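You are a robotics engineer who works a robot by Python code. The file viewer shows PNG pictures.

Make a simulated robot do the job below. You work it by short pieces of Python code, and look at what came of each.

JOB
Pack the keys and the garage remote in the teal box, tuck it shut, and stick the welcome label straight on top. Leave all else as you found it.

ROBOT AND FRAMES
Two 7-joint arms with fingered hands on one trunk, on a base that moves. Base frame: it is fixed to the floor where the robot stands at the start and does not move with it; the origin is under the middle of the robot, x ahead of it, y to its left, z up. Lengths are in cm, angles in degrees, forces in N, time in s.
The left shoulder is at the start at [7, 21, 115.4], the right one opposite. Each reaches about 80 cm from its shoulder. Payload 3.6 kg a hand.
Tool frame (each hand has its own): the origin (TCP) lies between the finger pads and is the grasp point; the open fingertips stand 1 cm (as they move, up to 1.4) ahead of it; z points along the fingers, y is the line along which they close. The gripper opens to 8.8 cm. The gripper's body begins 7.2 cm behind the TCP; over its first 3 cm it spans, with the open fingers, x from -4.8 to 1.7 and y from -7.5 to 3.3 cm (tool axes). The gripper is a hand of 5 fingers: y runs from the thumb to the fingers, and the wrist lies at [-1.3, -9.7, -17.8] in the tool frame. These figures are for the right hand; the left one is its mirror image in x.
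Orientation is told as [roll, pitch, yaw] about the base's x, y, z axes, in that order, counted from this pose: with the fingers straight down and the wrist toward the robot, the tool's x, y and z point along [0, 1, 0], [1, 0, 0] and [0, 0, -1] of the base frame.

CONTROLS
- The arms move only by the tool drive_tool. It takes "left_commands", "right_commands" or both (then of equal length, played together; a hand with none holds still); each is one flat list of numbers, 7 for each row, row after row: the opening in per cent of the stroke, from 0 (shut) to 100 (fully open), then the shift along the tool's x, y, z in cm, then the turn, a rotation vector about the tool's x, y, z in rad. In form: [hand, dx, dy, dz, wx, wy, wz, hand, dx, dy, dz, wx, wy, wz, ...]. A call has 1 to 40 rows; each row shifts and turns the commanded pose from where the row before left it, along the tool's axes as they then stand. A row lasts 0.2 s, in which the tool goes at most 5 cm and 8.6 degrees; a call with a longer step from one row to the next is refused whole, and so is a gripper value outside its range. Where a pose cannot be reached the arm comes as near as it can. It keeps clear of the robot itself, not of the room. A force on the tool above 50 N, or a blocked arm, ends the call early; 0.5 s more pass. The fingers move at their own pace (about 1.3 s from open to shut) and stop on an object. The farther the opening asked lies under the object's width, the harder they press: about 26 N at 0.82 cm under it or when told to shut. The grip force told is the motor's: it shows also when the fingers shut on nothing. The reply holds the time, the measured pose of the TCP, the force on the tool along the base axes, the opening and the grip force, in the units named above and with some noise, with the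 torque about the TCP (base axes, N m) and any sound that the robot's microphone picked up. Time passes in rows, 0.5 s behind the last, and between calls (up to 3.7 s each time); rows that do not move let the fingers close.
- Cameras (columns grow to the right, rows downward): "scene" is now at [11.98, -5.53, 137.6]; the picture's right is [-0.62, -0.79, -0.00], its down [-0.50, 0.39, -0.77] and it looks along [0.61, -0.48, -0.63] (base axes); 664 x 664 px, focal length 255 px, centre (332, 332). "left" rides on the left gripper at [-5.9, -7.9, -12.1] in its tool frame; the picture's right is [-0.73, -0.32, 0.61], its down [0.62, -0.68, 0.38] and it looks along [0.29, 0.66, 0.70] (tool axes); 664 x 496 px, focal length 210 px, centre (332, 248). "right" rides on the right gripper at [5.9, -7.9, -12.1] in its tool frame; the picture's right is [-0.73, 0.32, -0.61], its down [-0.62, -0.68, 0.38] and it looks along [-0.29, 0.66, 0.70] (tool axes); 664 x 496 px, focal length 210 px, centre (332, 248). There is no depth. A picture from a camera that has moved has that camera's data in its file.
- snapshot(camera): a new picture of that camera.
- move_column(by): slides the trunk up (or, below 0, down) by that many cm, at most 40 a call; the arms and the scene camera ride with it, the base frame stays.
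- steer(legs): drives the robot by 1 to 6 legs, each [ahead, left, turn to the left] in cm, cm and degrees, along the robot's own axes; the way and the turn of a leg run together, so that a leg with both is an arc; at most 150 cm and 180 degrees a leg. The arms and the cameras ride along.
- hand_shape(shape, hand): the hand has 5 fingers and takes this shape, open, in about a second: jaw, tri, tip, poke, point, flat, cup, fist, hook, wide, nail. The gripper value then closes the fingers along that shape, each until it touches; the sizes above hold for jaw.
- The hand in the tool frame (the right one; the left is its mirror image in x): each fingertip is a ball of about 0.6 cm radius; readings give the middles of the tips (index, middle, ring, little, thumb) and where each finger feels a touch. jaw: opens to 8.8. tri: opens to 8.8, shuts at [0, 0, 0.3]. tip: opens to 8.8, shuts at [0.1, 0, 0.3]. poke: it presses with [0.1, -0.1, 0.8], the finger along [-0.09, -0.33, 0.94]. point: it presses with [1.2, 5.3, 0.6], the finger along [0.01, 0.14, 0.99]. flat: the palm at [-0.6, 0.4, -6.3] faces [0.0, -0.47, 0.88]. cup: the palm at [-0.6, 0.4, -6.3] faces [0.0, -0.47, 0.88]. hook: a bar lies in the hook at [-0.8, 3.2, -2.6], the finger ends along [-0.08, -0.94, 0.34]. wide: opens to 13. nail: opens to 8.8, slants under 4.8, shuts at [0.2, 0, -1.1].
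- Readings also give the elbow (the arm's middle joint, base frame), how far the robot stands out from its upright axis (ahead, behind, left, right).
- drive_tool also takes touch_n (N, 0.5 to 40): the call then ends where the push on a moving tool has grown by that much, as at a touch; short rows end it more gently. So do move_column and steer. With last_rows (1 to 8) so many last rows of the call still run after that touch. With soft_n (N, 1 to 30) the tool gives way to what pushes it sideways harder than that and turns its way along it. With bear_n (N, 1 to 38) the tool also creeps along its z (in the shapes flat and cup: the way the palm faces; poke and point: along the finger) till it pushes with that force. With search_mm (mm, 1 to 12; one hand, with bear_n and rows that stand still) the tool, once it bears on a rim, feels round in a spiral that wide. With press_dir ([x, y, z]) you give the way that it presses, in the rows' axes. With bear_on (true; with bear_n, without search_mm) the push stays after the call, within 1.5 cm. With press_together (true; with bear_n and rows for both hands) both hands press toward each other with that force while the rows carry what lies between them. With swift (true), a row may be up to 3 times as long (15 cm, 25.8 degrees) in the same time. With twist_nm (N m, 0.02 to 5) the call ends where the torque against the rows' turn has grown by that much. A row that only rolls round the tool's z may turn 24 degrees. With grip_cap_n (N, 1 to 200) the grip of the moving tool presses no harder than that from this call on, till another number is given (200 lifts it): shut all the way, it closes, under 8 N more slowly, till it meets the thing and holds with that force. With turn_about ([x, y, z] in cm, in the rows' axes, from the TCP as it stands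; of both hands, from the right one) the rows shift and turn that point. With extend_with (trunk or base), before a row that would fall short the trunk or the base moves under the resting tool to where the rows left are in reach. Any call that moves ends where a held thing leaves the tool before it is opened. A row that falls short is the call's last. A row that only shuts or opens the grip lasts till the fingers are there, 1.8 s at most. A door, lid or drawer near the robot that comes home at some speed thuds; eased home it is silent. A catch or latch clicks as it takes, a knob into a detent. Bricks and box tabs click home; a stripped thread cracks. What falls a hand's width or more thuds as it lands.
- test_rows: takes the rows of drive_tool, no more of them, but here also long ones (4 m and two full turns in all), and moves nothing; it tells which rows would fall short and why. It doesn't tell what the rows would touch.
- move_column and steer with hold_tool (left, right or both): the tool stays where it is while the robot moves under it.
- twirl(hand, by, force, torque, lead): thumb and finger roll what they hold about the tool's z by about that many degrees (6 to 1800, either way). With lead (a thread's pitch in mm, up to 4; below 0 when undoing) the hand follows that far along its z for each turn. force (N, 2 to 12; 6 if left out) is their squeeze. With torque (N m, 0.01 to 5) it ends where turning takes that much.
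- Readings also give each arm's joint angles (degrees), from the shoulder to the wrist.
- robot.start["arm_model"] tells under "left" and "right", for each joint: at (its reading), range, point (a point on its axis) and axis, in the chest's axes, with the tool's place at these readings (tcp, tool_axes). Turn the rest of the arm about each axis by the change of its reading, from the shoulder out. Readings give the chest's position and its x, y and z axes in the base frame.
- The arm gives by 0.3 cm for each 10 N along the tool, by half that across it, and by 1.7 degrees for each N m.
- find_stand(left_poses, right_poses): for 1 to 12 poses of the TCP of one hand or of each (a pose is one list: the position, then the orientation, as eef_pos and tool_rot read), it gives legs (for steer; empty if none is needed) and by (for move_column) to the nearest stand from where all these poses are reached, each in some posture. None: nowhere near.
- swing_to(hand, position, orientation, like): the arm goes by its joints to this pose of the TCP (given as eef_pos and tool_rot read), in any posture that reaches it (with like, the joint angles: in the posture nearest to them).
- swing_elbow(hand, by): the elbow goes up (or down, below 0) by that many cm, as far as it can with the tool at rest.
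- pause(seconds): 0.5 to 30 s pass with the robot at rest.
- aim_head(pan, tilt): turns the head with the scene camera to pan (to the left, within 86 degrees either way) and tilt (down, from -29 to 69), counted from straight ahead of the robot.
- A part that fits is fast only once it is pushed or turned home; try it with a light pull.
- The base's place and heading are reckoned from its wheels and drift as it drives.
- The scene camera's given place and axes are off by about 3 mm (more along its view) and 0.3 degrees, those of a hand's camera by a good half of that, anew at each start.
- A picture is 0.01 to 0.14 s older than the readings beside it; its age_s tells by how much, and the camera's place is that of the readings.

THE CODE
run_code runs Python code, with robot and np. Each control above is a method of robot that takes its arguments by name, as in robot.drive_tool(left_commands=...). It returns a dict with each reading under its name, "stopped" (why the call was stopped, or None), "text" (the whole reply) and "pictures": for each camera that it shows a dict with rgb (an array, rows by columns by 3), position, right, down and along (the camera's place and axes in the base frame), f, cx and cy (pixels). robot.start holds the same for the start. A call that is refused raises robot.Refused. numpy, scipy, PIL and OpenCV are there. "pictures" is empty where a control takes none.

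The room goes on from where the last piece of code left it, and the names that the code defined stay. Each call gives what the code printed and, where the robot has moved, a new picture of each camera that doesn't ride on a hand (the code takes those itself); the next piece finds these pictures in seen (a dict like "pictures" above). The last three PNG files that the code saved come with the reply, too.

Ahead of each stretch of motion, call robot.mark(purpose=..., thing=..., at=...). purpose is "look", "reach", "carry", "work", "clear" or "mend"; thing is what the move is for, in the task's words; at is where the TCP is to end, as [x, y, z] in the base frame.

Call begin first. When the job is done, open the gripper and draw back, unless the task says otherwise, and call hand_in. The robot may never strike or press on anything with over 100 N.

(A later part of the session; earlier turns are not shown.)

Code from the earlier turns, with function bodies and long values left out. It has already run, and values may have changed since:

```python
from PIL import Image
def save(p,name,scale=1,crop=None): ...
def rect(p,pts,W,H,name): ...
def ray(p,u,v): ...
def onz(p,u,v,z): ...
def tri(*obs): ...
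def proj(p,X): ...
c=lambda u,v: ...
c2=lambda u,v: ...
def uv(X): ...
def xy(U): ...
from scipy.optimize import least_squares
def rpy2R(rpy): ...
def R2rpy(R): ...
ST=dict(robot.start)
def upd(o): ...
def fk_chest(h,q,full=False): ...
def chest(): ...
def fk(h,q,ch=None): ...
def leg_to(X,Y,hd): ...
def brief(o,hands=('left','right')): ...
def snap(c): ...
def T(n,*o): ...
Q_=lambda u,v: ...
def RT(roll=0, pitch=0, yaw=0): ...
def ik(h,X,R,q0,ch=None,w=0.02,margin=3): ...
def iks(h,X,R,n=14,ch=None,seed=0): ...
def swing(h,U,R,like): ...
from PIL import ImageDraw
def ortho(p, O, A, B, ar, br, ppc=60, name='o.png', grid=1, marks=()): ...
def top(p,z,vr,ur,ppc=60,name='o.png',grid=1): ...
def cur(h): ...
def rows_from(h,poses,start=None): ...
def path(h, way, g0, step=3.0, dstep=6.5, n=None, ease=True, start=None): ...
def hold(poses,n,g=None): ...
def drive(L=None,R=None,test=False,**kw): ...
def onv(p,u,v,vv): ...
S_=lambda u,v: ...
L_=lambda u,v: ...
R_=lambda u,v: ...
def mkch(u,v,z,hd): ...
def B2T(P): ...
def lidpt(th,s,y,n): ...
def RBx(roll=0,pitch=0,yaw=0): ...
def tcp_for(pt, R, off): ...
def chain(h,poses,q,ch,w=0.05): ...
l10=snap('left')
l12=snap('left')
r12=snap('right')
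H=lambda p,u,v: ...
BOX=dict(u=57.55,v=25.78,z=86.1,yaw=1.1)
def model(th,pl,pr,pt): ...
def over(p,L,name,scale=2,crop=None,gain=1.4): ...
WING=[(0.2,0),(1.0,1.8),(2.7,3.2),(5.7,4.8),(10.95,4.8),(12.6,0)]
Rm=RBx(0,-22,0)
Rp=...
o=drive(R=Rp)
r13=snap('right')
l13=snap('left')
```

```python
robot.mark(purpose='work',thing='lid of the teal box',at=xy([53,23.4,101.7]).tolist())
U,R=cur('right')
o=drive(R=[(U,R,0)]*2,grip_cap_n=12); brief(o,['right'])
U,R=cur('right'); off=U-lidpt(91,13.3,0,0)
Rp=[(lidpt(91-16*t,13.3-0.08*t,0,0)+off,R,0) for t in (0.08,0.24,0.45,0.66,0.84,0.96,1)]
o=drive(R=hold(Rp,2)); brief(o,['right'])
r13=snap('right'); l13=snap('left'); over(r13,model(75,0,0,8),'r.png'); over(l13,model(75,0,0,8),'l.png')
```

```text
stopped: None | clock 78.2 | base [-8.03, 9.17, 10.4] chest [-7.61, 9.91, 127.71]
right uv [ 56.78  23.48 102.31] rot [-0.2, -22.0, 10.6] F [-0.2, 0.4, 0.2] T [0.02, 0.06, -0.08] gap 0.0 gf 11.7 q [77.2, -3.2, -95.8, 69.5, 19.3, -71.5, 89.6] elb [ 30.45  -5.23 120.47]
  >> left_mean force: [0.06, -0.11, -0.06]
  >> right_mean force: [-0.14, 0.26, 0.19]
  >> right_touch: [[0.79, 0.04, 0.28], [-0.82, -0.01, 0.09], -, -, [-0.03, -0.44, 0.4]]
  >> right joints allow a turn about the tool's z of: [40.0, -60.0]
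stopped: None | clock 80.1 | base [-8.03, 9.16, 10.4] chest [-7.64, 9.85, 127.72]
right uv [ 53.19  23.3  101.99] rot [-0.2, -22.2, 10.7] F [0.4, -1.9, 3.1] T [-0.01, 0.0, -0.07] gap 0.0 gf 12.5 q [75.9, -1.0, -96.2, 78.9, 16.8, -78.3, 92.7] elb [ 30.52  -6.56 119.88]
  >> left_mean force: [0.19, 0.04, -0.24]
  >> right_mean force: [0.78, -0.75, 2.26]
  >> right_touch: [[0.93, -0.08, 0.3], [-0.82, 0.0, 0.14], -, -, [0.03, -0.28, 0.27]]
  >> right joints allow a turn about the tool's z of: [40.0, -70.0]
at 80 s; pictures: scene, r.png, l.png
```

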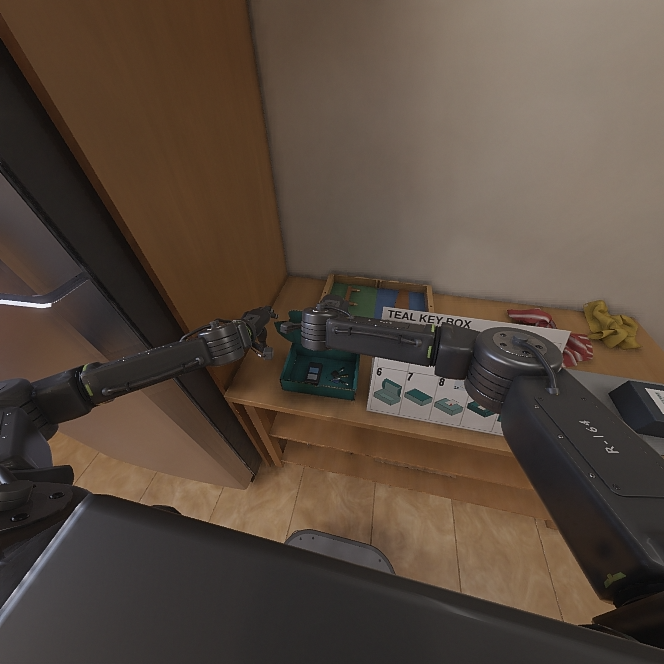

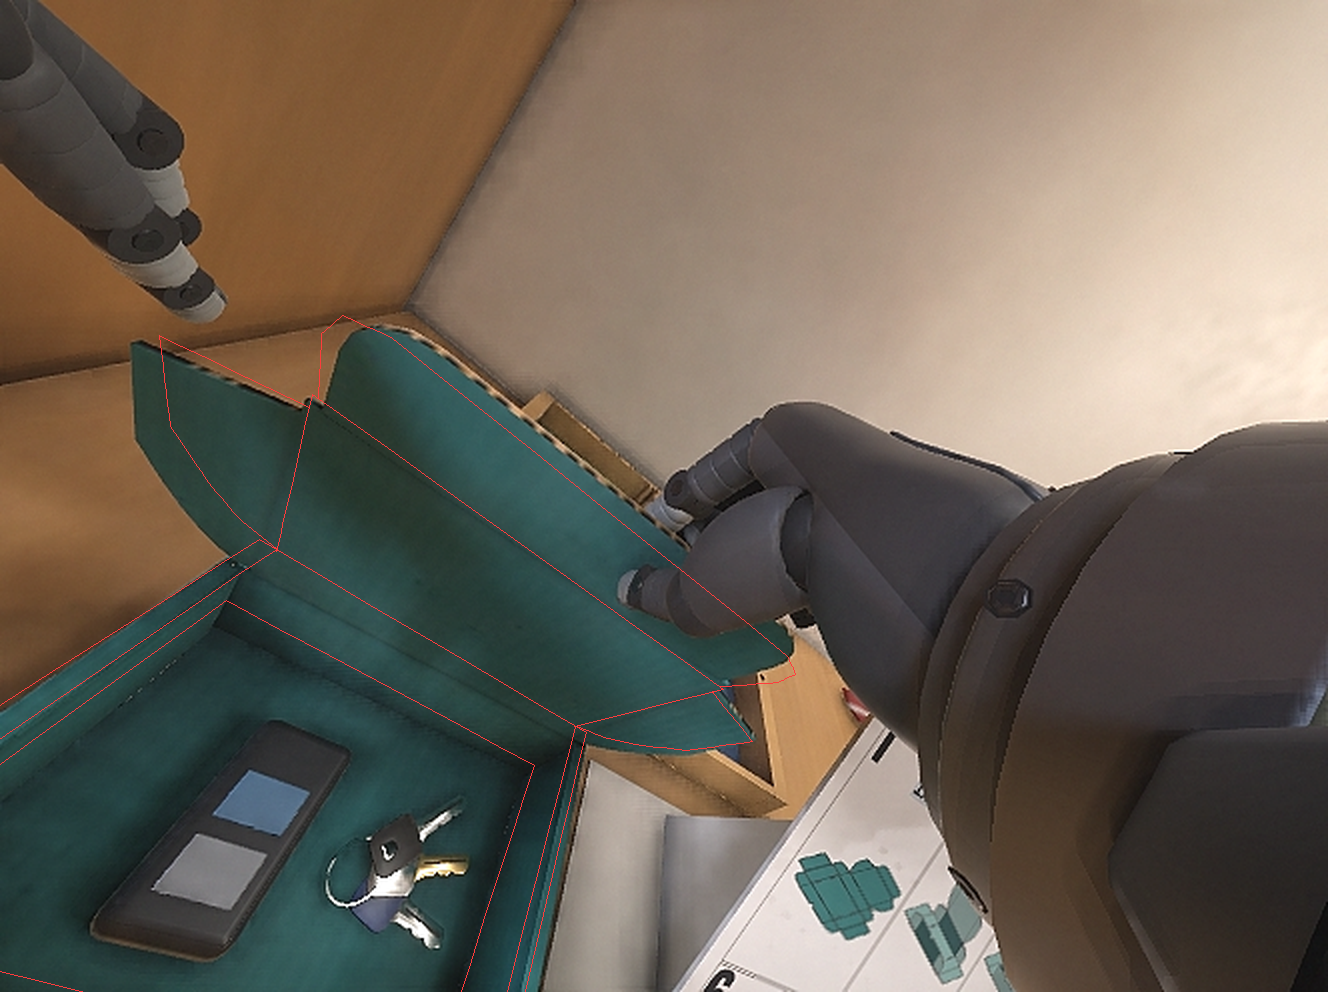

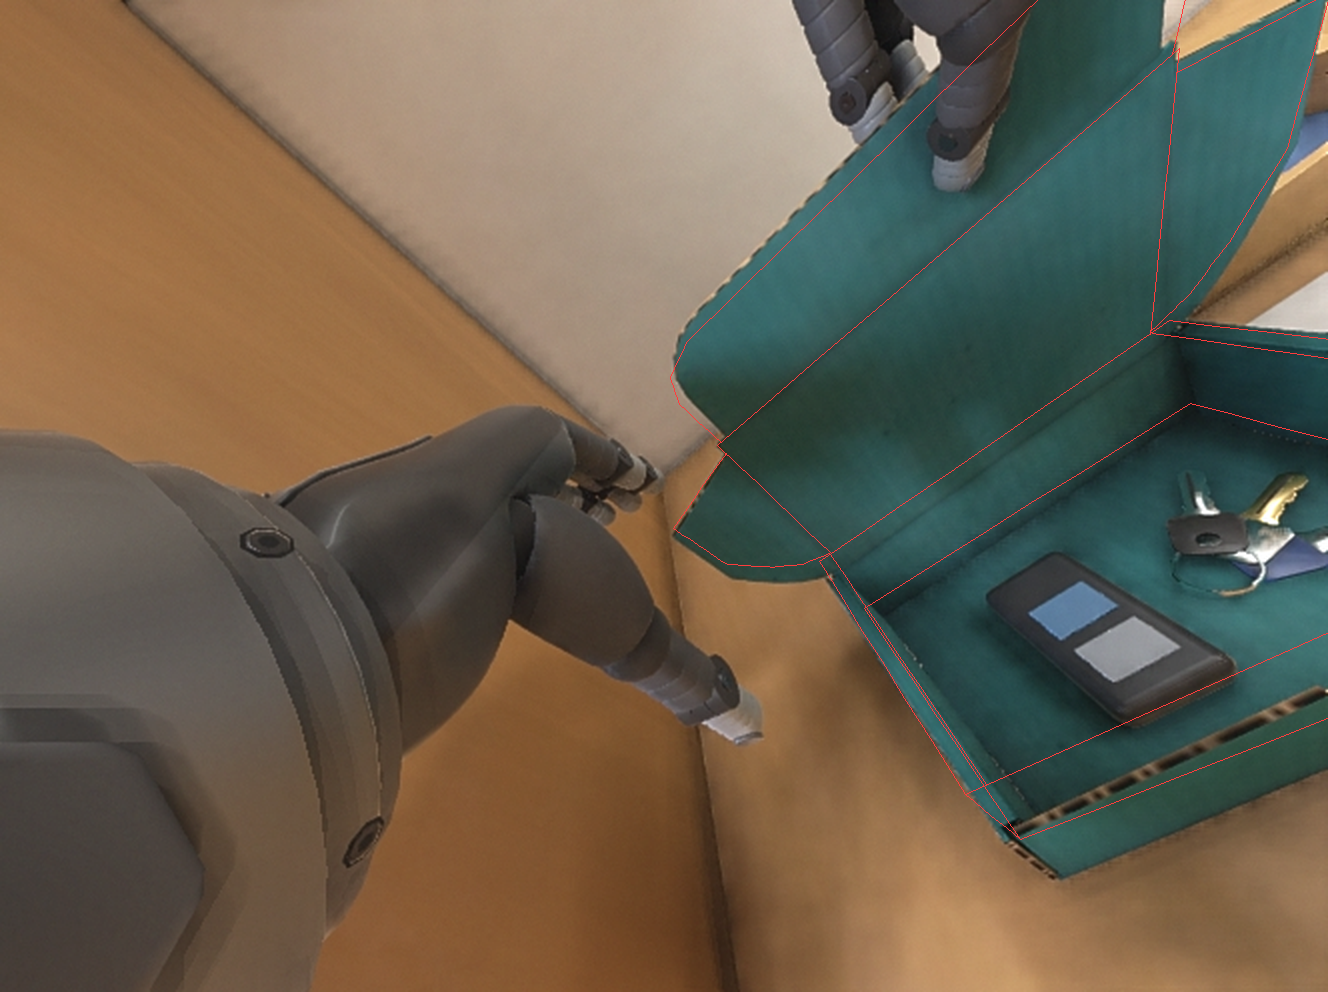

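```python
ANG=dict(th=80,pl=0,pr=0,pt=5)
def npt(n):
    th=ANG['th']; W=10.8; D=13.8
    if n in('BLt','BRt','FLt','FRt','FLb','FRb','BLb','BRb'):
        return B2T((0.0 if n[0]=='B' else -D, W if n[1]=='L' else -W, 0 if n[2]=='t' else -6.05))
    sg=1 if n[-1]=='L' else -1
    if n[:2]=='tc': return lidpt(th,13.4,sg*9.85,0)
    if n[:2]=='te':  # middle of the tuck's rounded corner
        f=np.radians(ANG['pt']); return lidpt(th,13.3+4.65*np.cos(f),sg*8.7,4.65*np.sin(f))
    f=np.radians(ANG['pl'] if sg>0 else ANG['pr'])
    s,d={'wt':(10.95,4.8),'wm':(5.7,4.8),'wr':(12.65,0)}[n[:2]]
    return lidpt(th,s,sg*(9.8+d*np.cos(f)),d*np.sin(f))
def fit(obs,free,sc=2):
    def setp(x):
        for k,val in zip(free,x): (BOX if k in BOX else ANG)[k]=float(val)
    def f(x):
        setp(x); return np.concatenate([proj(p,xy(npt(n)))-np.array([u,v])/sc for p,n,u,v in obs])
    s=least_squares(f,[(BOX if k in BOX else ANG)[k] for k in free]); setp(s.x)
    print({k:round(v,2) for k,v in {**BOX,**ANG}.items()},'res px',np.abs(s.fun).reshape(-1,2).max(1).round(1))
def M(): return model(ANG['th'],ANG['pl'],ANG['pr'],ANG['pt'])
fit([(l13,'BLt',827,581),(l13,'BRt',1190,320),(l13,'FLt',1000,835),(l13,'FLb',1060,879),(l13,'tcL',716,443),(l13,'tcR',1175,42),(l13,'wtL',673,533),(l13,'wmL',733,579),
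     (r13,'BLt',226,557),(r13,'BRt',586,746),(r13,'tcL',306,398),(r13,'wtL',132,342),(r13,'wmL',135,437),(r13,'wtR',752,740)],['u','v','yaw','th','pl','pr'])
over(r13,M(),'r.png'); over(l13,M(),'l.png')
```

```text
{'u': 56.42, 'v': 25.76, 'z': 86.1, 'yaw': 2.97, 'th': 79.43, 'pl': 1.25, 'pr': 1.61, 'pt': 5} res px [1.7 1.2 2.4 0.9 0.5 2.3 1.3 0.7 1.6 1.2 3.1 2.  0.4 1.8]
at 80 s; pictures: r.png, l.png
```

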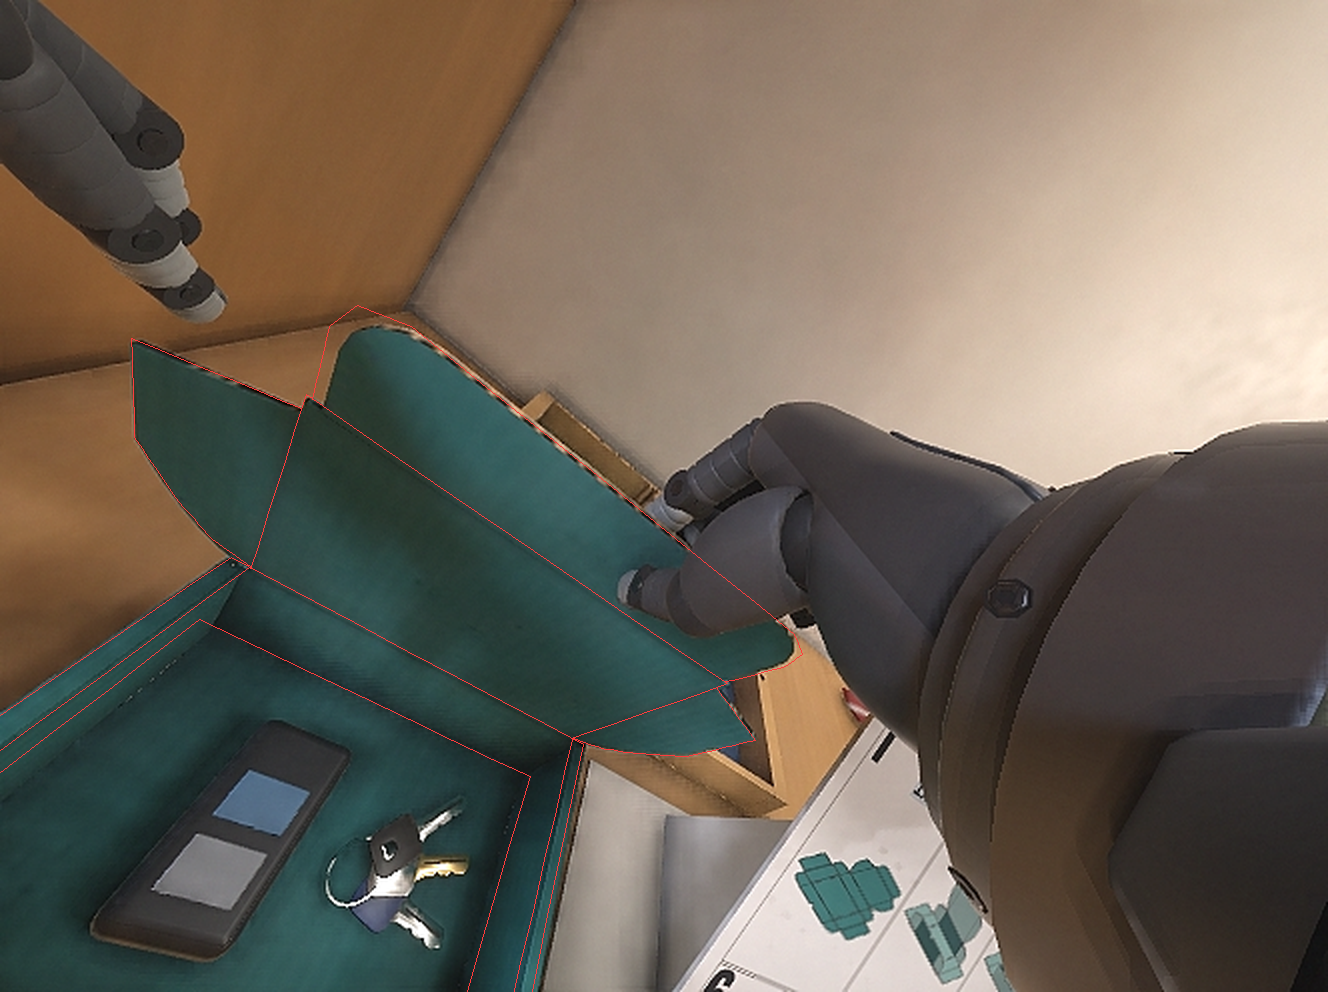

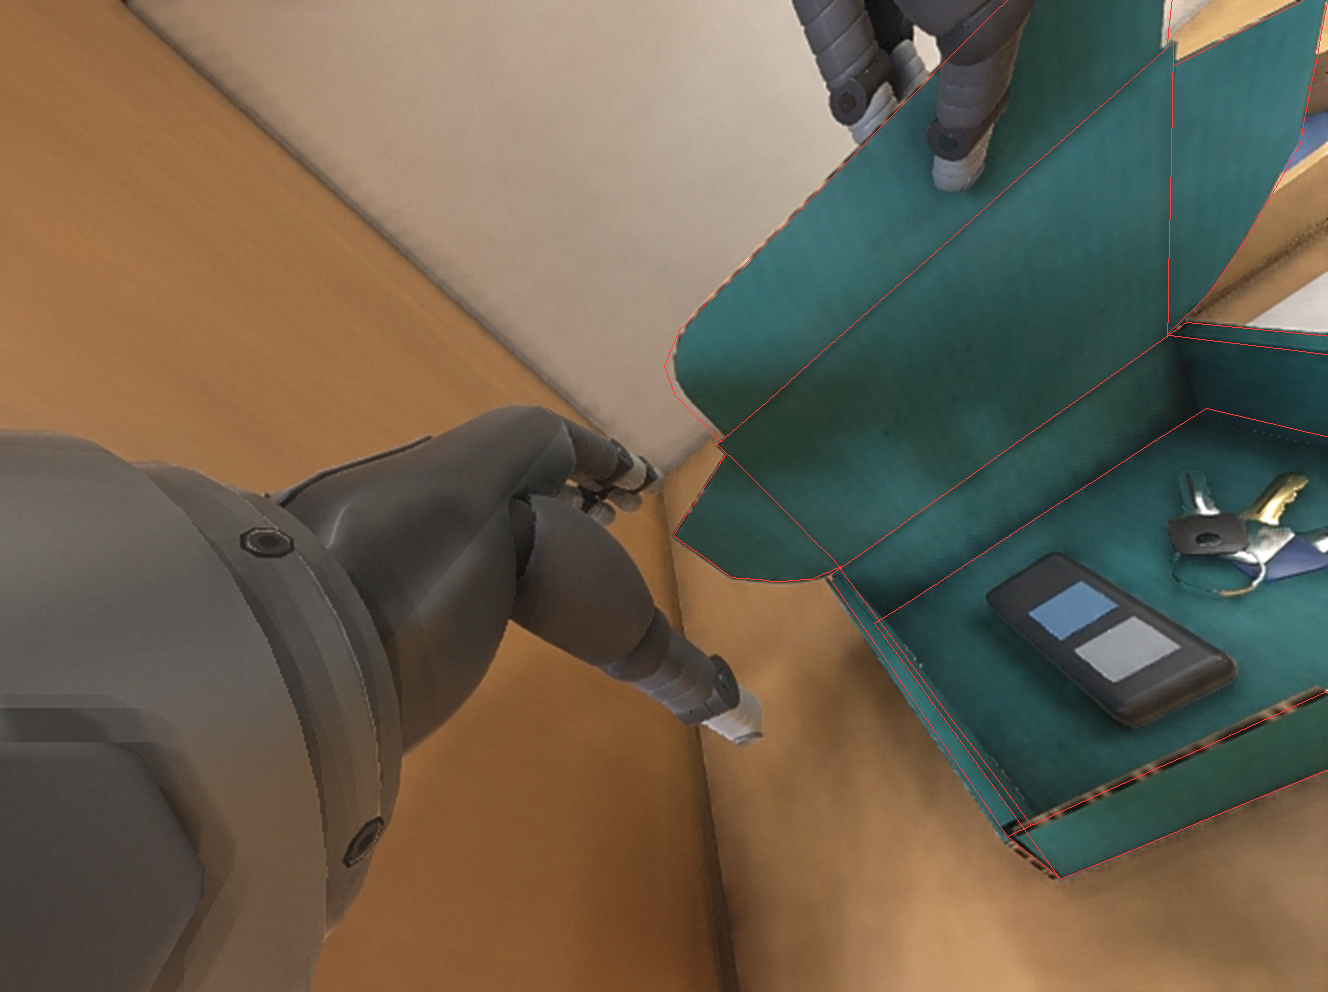

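```python
robot.mark(purpose='work',thing='lid of the teal box',at=ST['right_eef_pos'])
o=upd(robot.drive_tool(right_commands=[0,0,0,0,0,0,0]*4,bear_n=6,bear_on=True,press_dir=[0,-0.198,0.98],grip_cap_n=20)); brief(o,['right'])
robot.mark(purpose='reach',thing='left side flap of the lid',at=xy([50.5,38.9,93.3]).tolist())
o=upd(robot.swing_elbow(hand='left',by=-7)); brief(o)
l14=snap('left'); r14=snap('right'); over(l14,M(),'l.png'); over(r14,M(),'r.png')
```

```text
stopped: None | clock 81.1 | base [-8.03, 9.17, 10.4] chest [-7.61, 9.64, 127.59]
right uv [ 53.13  23.23 101.93] rot [0.1, -22.2, 10.6] F [0.7, -0.3, 6.9] T [0.02, -0.01, -0.05] gap 0.0 gf 20.1 q [75.7, -1.0, -96.2, 78.8, 16.7, -78.1, 92.7] elb [ 30.44  -6.66 119.85]
  >> left_mean force: [-0.01, -0.19, 0.06]
  >> right_mean force: [0.63, -0.7, 3.81]
  >> right_still pressing with: 6
  >> right_touch: [[0.8, -0.03, 0.29], [-0.51, 0.11, 0.15], -, -, [0.03, -0.18, 0.26]]
  >> right joints allow a turn about the tool's z of: [40.0, -70.0]
stopped: None | clock 82.3 | base [-8.03, 9.17, 10.4] chest [-7.74, 9.72, 127.4]
left uv [48.01 38.67 98.63] rot [-0.3, -21.7, 10.8] F [0.2, 0.7, 1.1] T [0.0, 0.02, -0.01] gap 8.71 gf 0.1 q [14.9, 53.1, -28.2, 117.3, 12.5, -54.3, 50.4] elb [  7.83  55.48 109.31]
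right uv [ 53.11  23.24 101.92] rot [-0.1, -22.2, 10.6] F [0.1, 1.1, 6.7] T [0.02, -0.01, 0.0] gap 0.0 gf 19.5 q [75.8, -1.0, -96.1, 78.8, 16.8, -78.1, 92.7] elb [ 30.44  -6.66 119.85]
  >> right_still pressing with: 6
  >> right_touch: [[0.79, 0.15, 0.27], [-0.76, 0.11, 0.18], -, -, [0.11, -0.21, 0.22]]
at 82 s; pictures: scene, l.png, r.png
```

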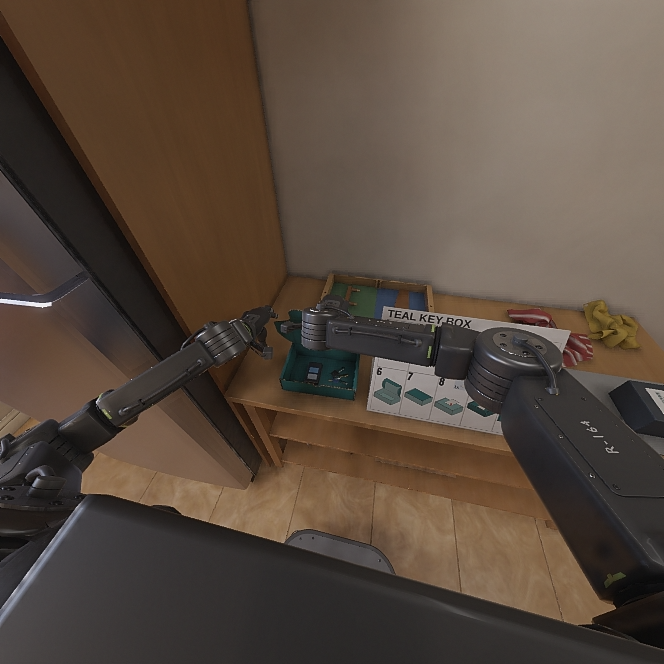

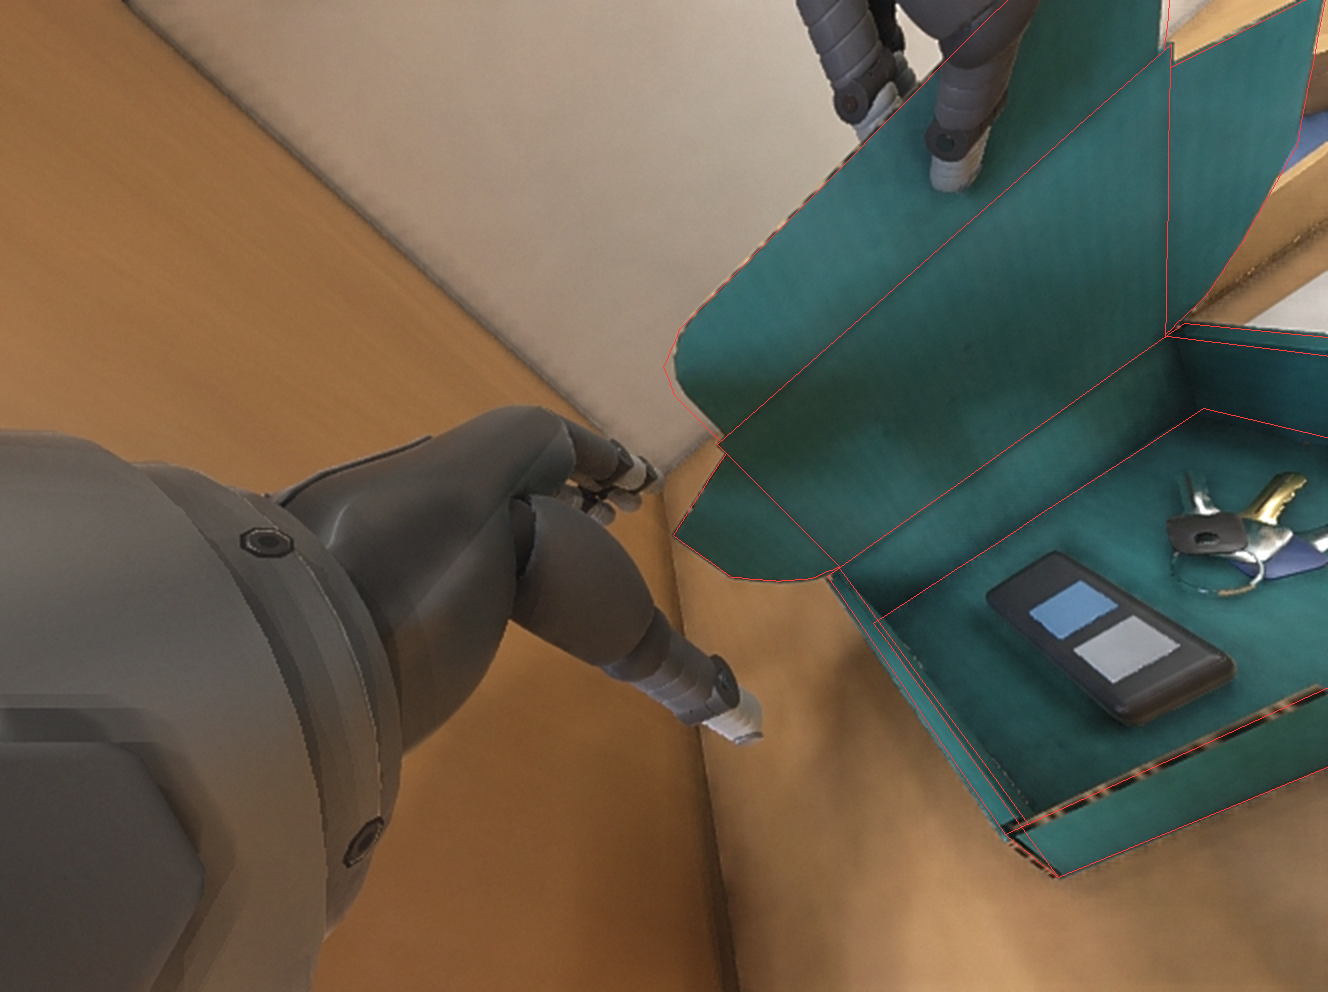

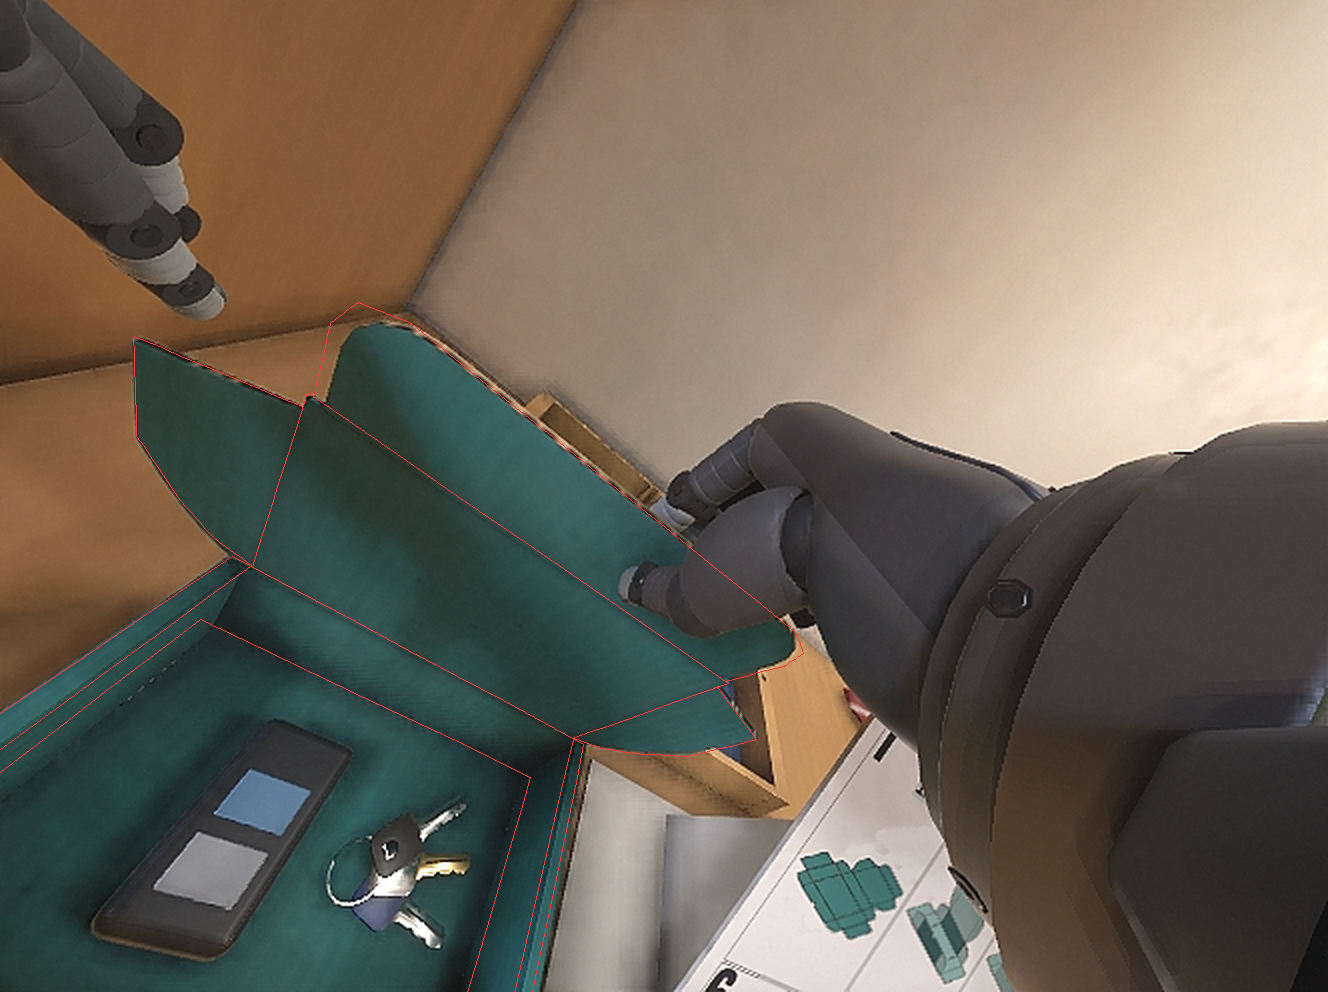

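```python
IDX={'left':np.array([-0.53,4.91,0.18]),'right':np.array([0.7,4.95,0.13])}
def fold_pt(sg,ph,s=9.3,r0=3.75,th=None):
    f=np.radians(ph); r_=r0-0.38*max(f,0); return lidpt(th or ANG['th'],s,sg*(9.8+r_*np.cos(f)+0.85*np.sin(f)),r_*np.sin(f)-0.85*np.cos(f))
RL=RBx(0,-21,0); th=ANG['th']
tl=lambda P:tcp_for(P,RL,IDX['left'])
Lp=path('left',[(tl(lidpt(th,13.3,13.4,-1.5)),RL,100),(tl(lidpt(th,9.4,13.55,-1.4)),RL,100)],100,step=1.5)
robot.mark(purpose='work',thing='left side flap of the lid',at=xy(tl(fold_pt(1,140))).tolist())
Lp+=[(tl(fold_pt(1,ph)),RL,100) for ph in (0,10,22,34,46,58,70)]
o=drive(L=hold(Lp,3)); brief(o)
l14=snap('left'); r14=snap('right'); ANG['pl']=70; over(l14,M(),'l.png'); over(r14,M(),'r.png')
```

```text
stopped: None | clock 85.8 | base [-8.03, 9.17, 10.4] chest [-7.76, 9.71, 127.4]
left uv [46.58 37.75 93.23] rot [0.1, -21.0, 12.6] F [1.4, 2.1, 2.0] T [-0.09, -0.04, 0.06] gap 8.67 gf 0.0 q [8.7, 47.3, -28.6, 114.0, 2.5, -52.0, 53.1] elb [  6.03  53.24 106.39]
right uv [ 53.21  23.29 101.81] rot [-0.2, -22.2, 10.6] F [-1.6, -2.1, 6.2] T [0.01, 0.02, 0.01] gap 0.0 gf 20.1 q [75.7, -1.1, -96.1, 78.6, 16.8, -77.9, 92.5] elb [ 30.81  -6.45 119.6 ]
  >> left_mean force: [1.13, 2.28, 1.67]
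  >> left_touch: [[-1.13, 3.99, -1.9], -, -, -, -]
  >> right_mean force: [-1.51, -2.33, 5.62]
  >> right_still pressing with: 6
  >> right_touch: [[0.64, 0.01, 0.31], [-0.74, 0.19, 0.2], -, -, [0.0, -0.18, 0.19]]
  >> left joints allow a turn about the tool's z of: [50.0, -60.0]
at 86 s; pictures: scene, l.png, r.png
```

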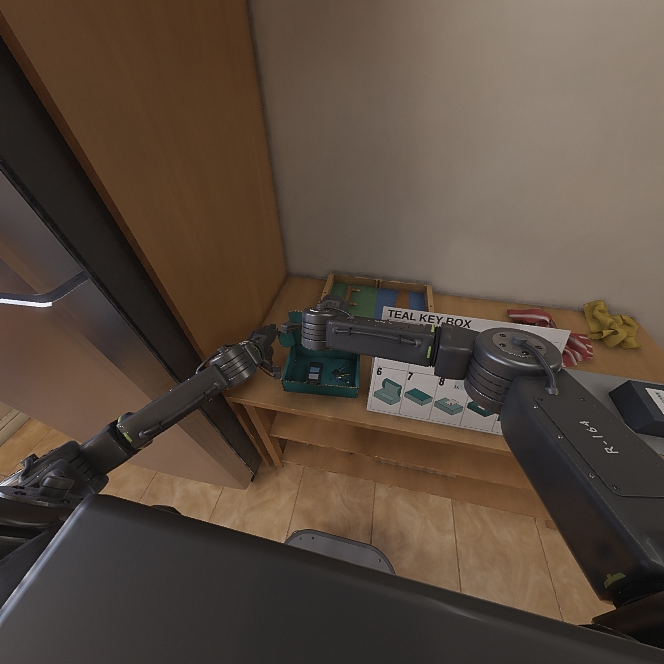

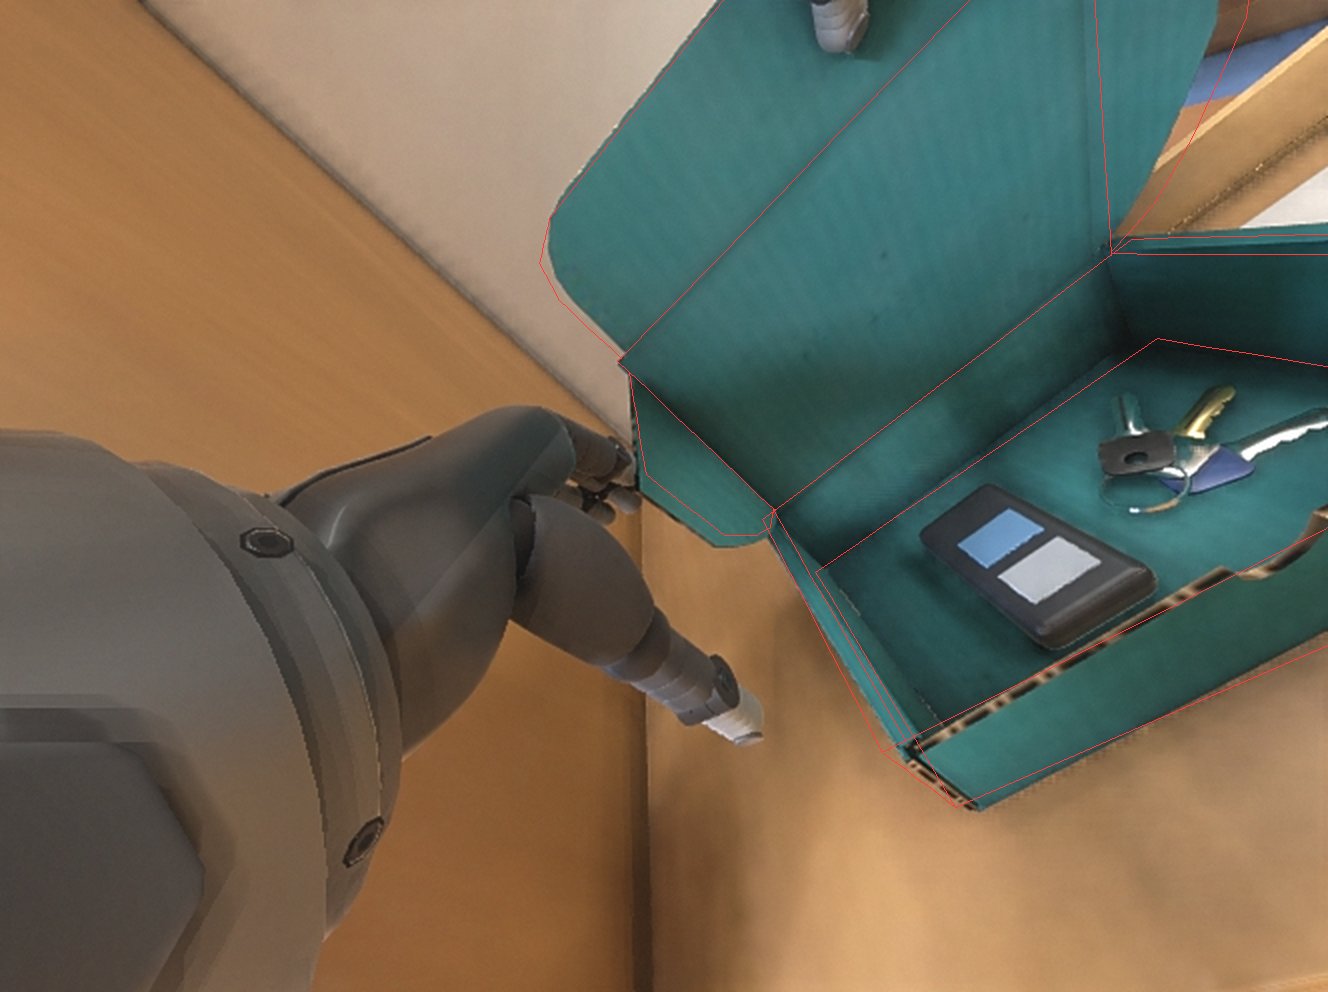

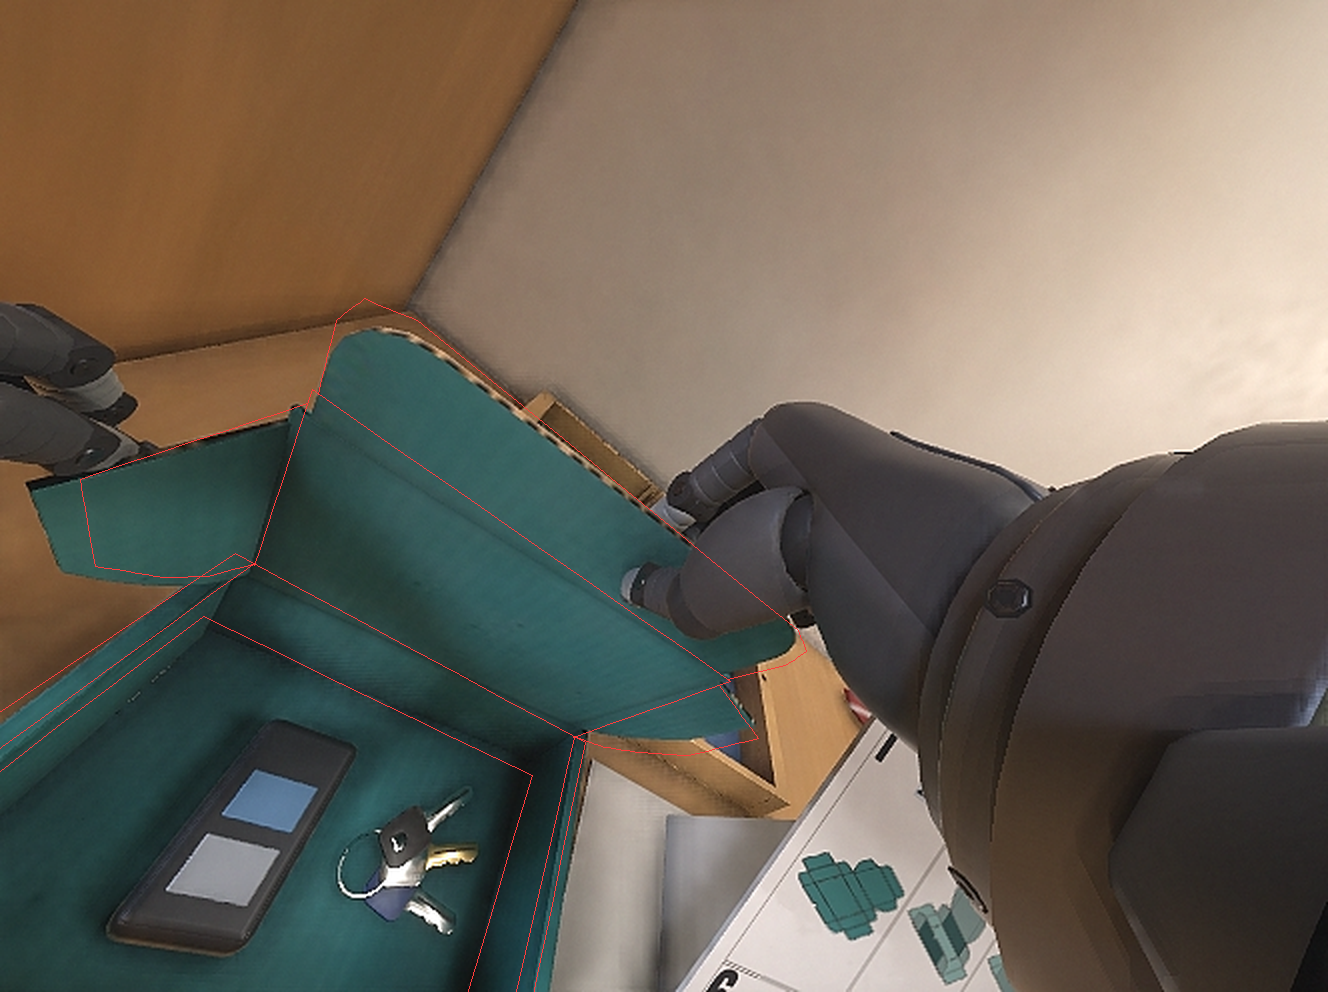

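```python
fit([(l14,'BLt',768,530),(l14,'BRt',1110,233),(l14,'FLt',900,757),(l14,'FLb',980,811),(l14,'tcL',617,362),(l14,'wtL',638,490),(l14,'wmL',712,547),
     (r14,'BLt',231,564),(r14,'BRt',590,735),(r14,'tcL',293,405),(r14,'wtL',27,481),(r14,'wmL',60,570),(r14,'wtR',754,725)],['u','v','yaw','th','pl','pr'])
def inlid(P):
    O=lidpt(ANG['th'],0,0,0); return np.array([(np.array(P)-O)@(lidpt(ANG['th'],*e)-O) for e in ((1,0,0),(0,1,0),(0,0,1))])
def tp(h,off): U,R=cur(h); return U+uv(R@np.array(off,float))
print('index',inlid(tp('left',ST['left_fingertips'][0])),'touch',inlid(tp('left',[-1.13,3.99,-1.9])),ST['left_fingertips'])
```

```text
{'u': 56.57, 'v': 25.79, 'z': 86.1, 'yaw': 6.04, 'th': 77.04, 'pl': 58.7, 'pr': -2.0, 'pt': 5} res px [2.6 3.7 3.7 0.7 1.5 1.2 2.8 3.1 1.3 1.8 0.3 2.7 1.5]
index [ 9.4  12.18  1.97] touch [11.35 11.65  3.23] [[-0.52, 4.94, 0.19], [0.85, 5.03, 0.31], [2.3, 5.13, 0.06], [3.66, 4.79, -1.59], [0.01, -5.09, 0.09]]
at 86 s; pictures: none, as the robot has not moved
```

```python
th=ANG['th']
pts=[(1.7,2.25),(0.9,2.55),(0.15,2.85),(-0.5,2.95),(-1.15,2.8),(-1.6,2.55),(-1.95,2.3)]
Lp=[(tl(lidpt(th,9.4,9.8+b,n)),RL,100) for b,n in pts]
o=drive(L=hold(Lp,3),touch_n=7); brief(o)
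l15=snap('left'); r15=snap('right'); ANG['pl']=145; over(l15,M(),'l.png'); over(r15,M(),'r.png')
```

```text
stopped: None | clock 88.6 | base [-8.03, 9.17, 10.4] chest [-7.74, 9.71, 127.4]
left uv [46.65 33.23 93.2 ] rot [0.2, -21.0, 12.6] F [-1.9, 1.0, -1.5] T [-0.04, 0.04, 0.0] gap 8.49 gf 0.0 q [10.9, 40.2, -31.8, 114.8, -2.4, -57.8, 52.0] elb [  7.07  50.48 104.15]
right uv [ 53.24  23.3  101.82] rot [-0.1, -22.2, 10.7] F [0.7, -0.7, 6.1] T [-0.03, 0.02, 0.04] gap 0.0 gf 20.1 q [75.6, -1.1, -96.0, 78.5, 16.6, -77.9, 92.5] elb [ 30.81  -6.45 119.6 ]
  >> left_mean force: [-1.38, 1.43, -0.47]
  >> left_touch: [[-0.88, 4.55, 0.25], -, -, -, -]
  >> right_mean force: [0.79, -1.01, 6.27]
  >> right_still pressing with: 6
  >> right_touch: [[0.69, 0.06, 0.33], [-0.84, 0.13, 0.26], -, -, [0.03, -0.17, 0.28]]
  >> left joints allow a turn about the tool's z of: [200.0, -60.0]
at 89 s; pictures: scene, l.png, r.png
```

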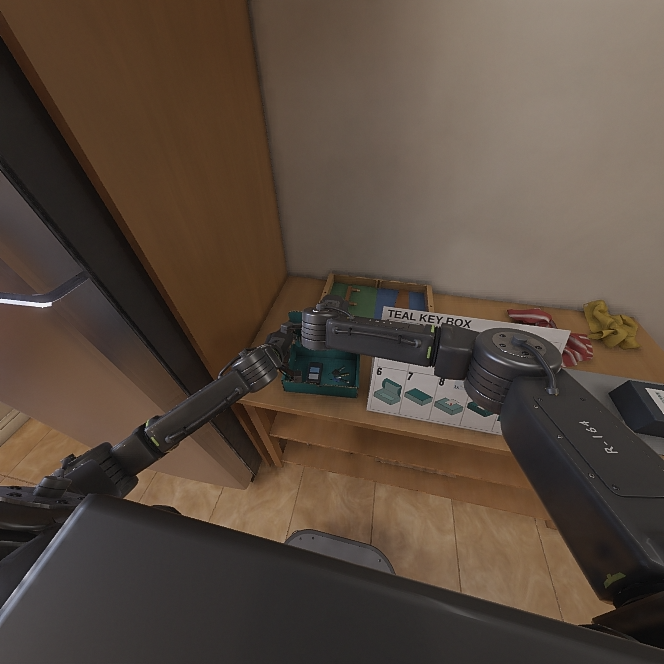

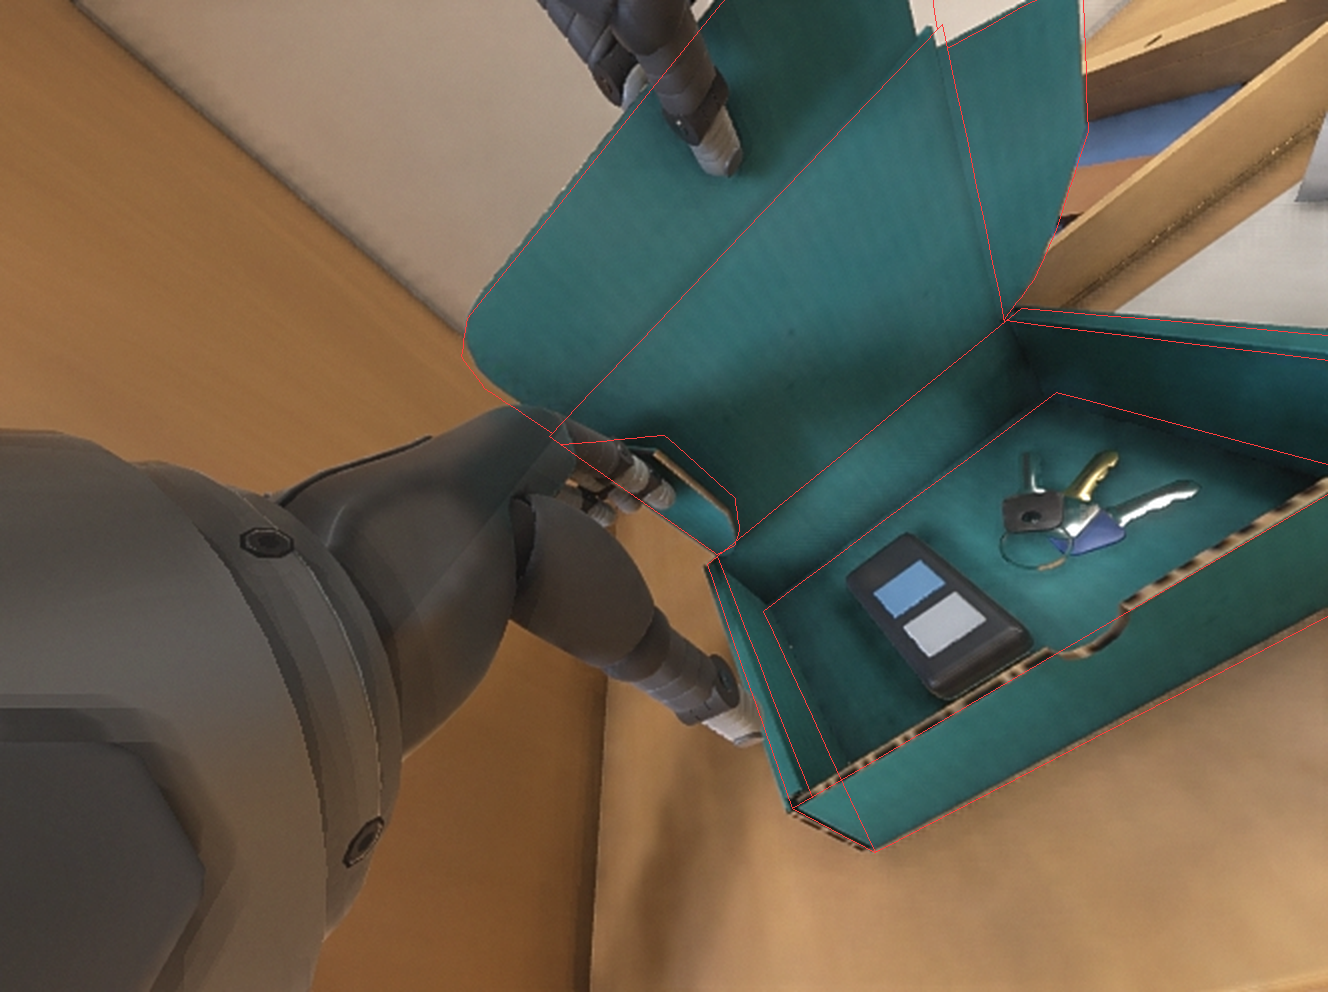

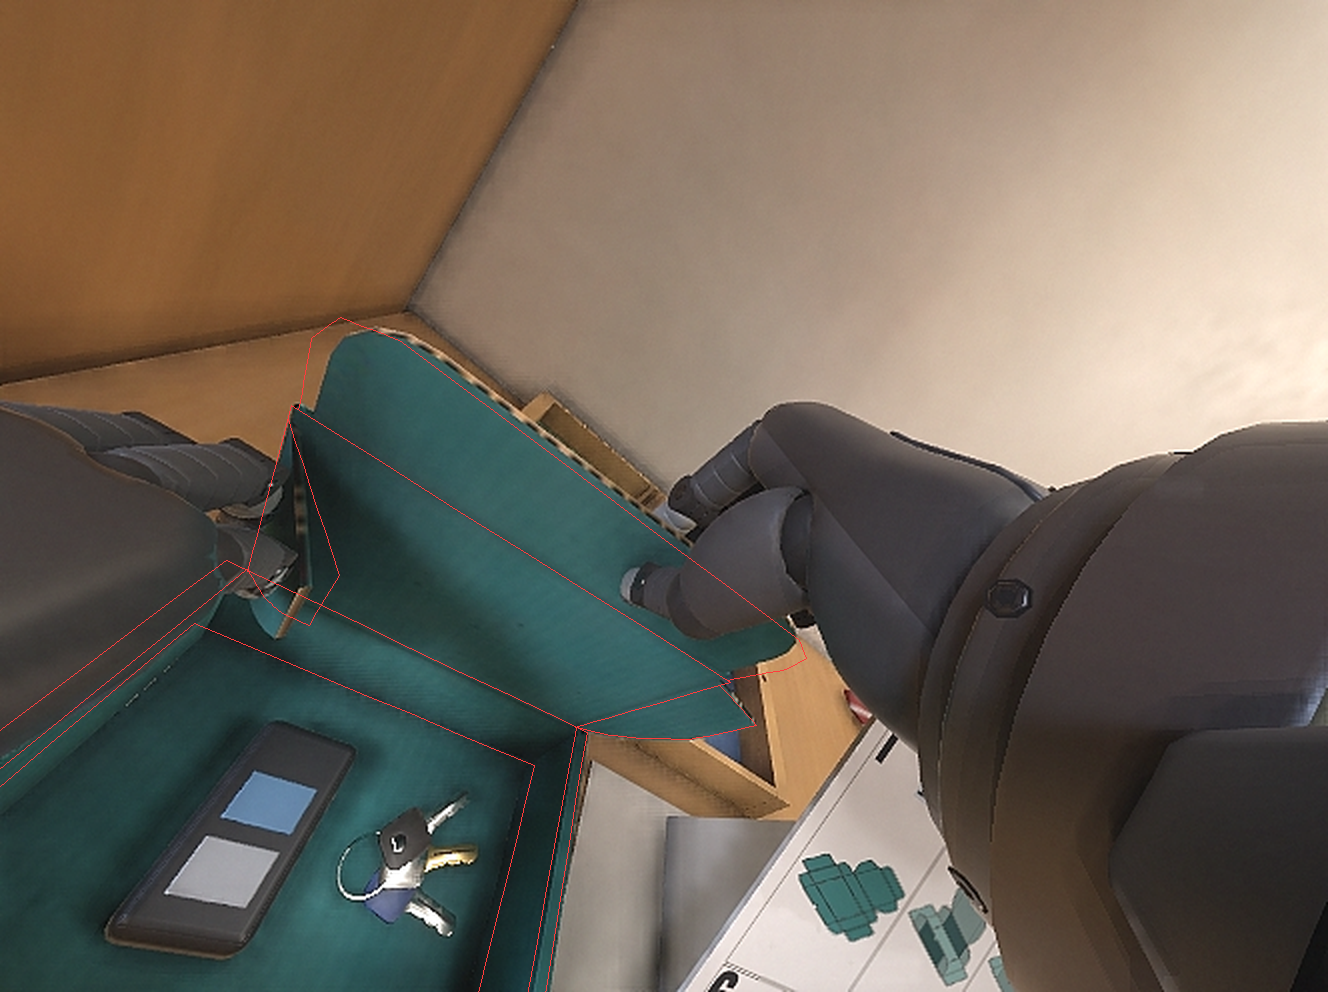

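```python
fit([(l15,'BLt',703,566),(l15,'BRt',1015,307),(l15,'FLt',787,810),(l15,'FLb',874,851),(l15,'tcR',929,26),(l15,'wtL',655,448),(l15,'wmR',1088,130),
     (r15,'BRt',590,735),(r15,'tcL',294,404),(r15,'wtL',306,588),(r15,'wmL',281,638),(r15,'wtR',754,725)],['u','v','yaw','th','pl','pr'])
print('index',inlid(tp('left',ST['left_fingertips'][0])),ST['left_fingertips'])
robot.mark(purpose='clear',thing='left side flap of the lid',at=xy(tl(lidpt(th,10.5,11.5,3.2))).tolist())
pts=[(9.4,-1.4,2.8),(9.5,-0.5,3.1),(9.8,0.6,3.2),(10.3,1.6,3.1)]
Lp=[(tl(lidpt(th,s,9.8+b,n)),RL,100) for s,b,n in pts]
o=drive(L=hold(Lp,2)); brief(o)
l16=snap('left'); r16=snap('right'); ANG['pl']=100; over(l16,M(),'l.png'); over(r16,M(),'r.png')
```

```text
{'u': 56.64, 'v': 25.86, 'z': 86.1, 'yaw': 6.74, 'th': 77.6, 'pl': 134.24, 'pr': 2.02, 'pt': 5} res px [1.7 1.7 3.2 1.1 3.3 2.  1.9 2.6 1.9 3.7 2.8 0.9]
index [9.06 7.7  3.33] [[-0.54, 4.01, 0.43], [0.85, 5.03, 0.31], [2.3, 5.13, 0.06], [3.66, 4.79, -1.59], [0.01, -5.09, 0.09]]
stopped: None | clock 90.1 | base [-8.03, 9.17, 10.4] chest [-7.72, 9.72, 127.51]
left uv [45.33 36.88 93.82] rot [0.0, -20.8, 12.2] F [0.1, 0.3, -0.9] T [0.01, 0.02, 0.04] gap 8.77 gf 0.1 q [7.2, 47.9, -28.5, 117.3, 1.9, -53.8, 53.7] elb [  5.63  53.91 106.73]
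right uv [ 53.21  23.31 101.82] rot [-0.1, -22.2, 10.7] F [0.1, -0.7, 7.3] T [0.01, -0.01, 0.02] gap 0.0 gf 19.4 q [75.5, -1.1, -96.1, 78.5, 16.5, -77.9, 92.6] elb [ 30.81  -6.45 119.6 ]
  >> left_mean force: [-0.62, 0.0, 0.09]
  >> right_mean force: [0.27, -0.41, 6.19]
  >> right_still pressing with: 6
  >> right_touch: [[0.54, -0.05, 0.24], [-0.79, 0.2, 0.12], -, -, [-0.02, -0.19, 0.24]]
  >> left joints allow a turn about the tool's z of: [50.0, -60.0]
at 90 s; pictures: scene, l.png, r.png
```

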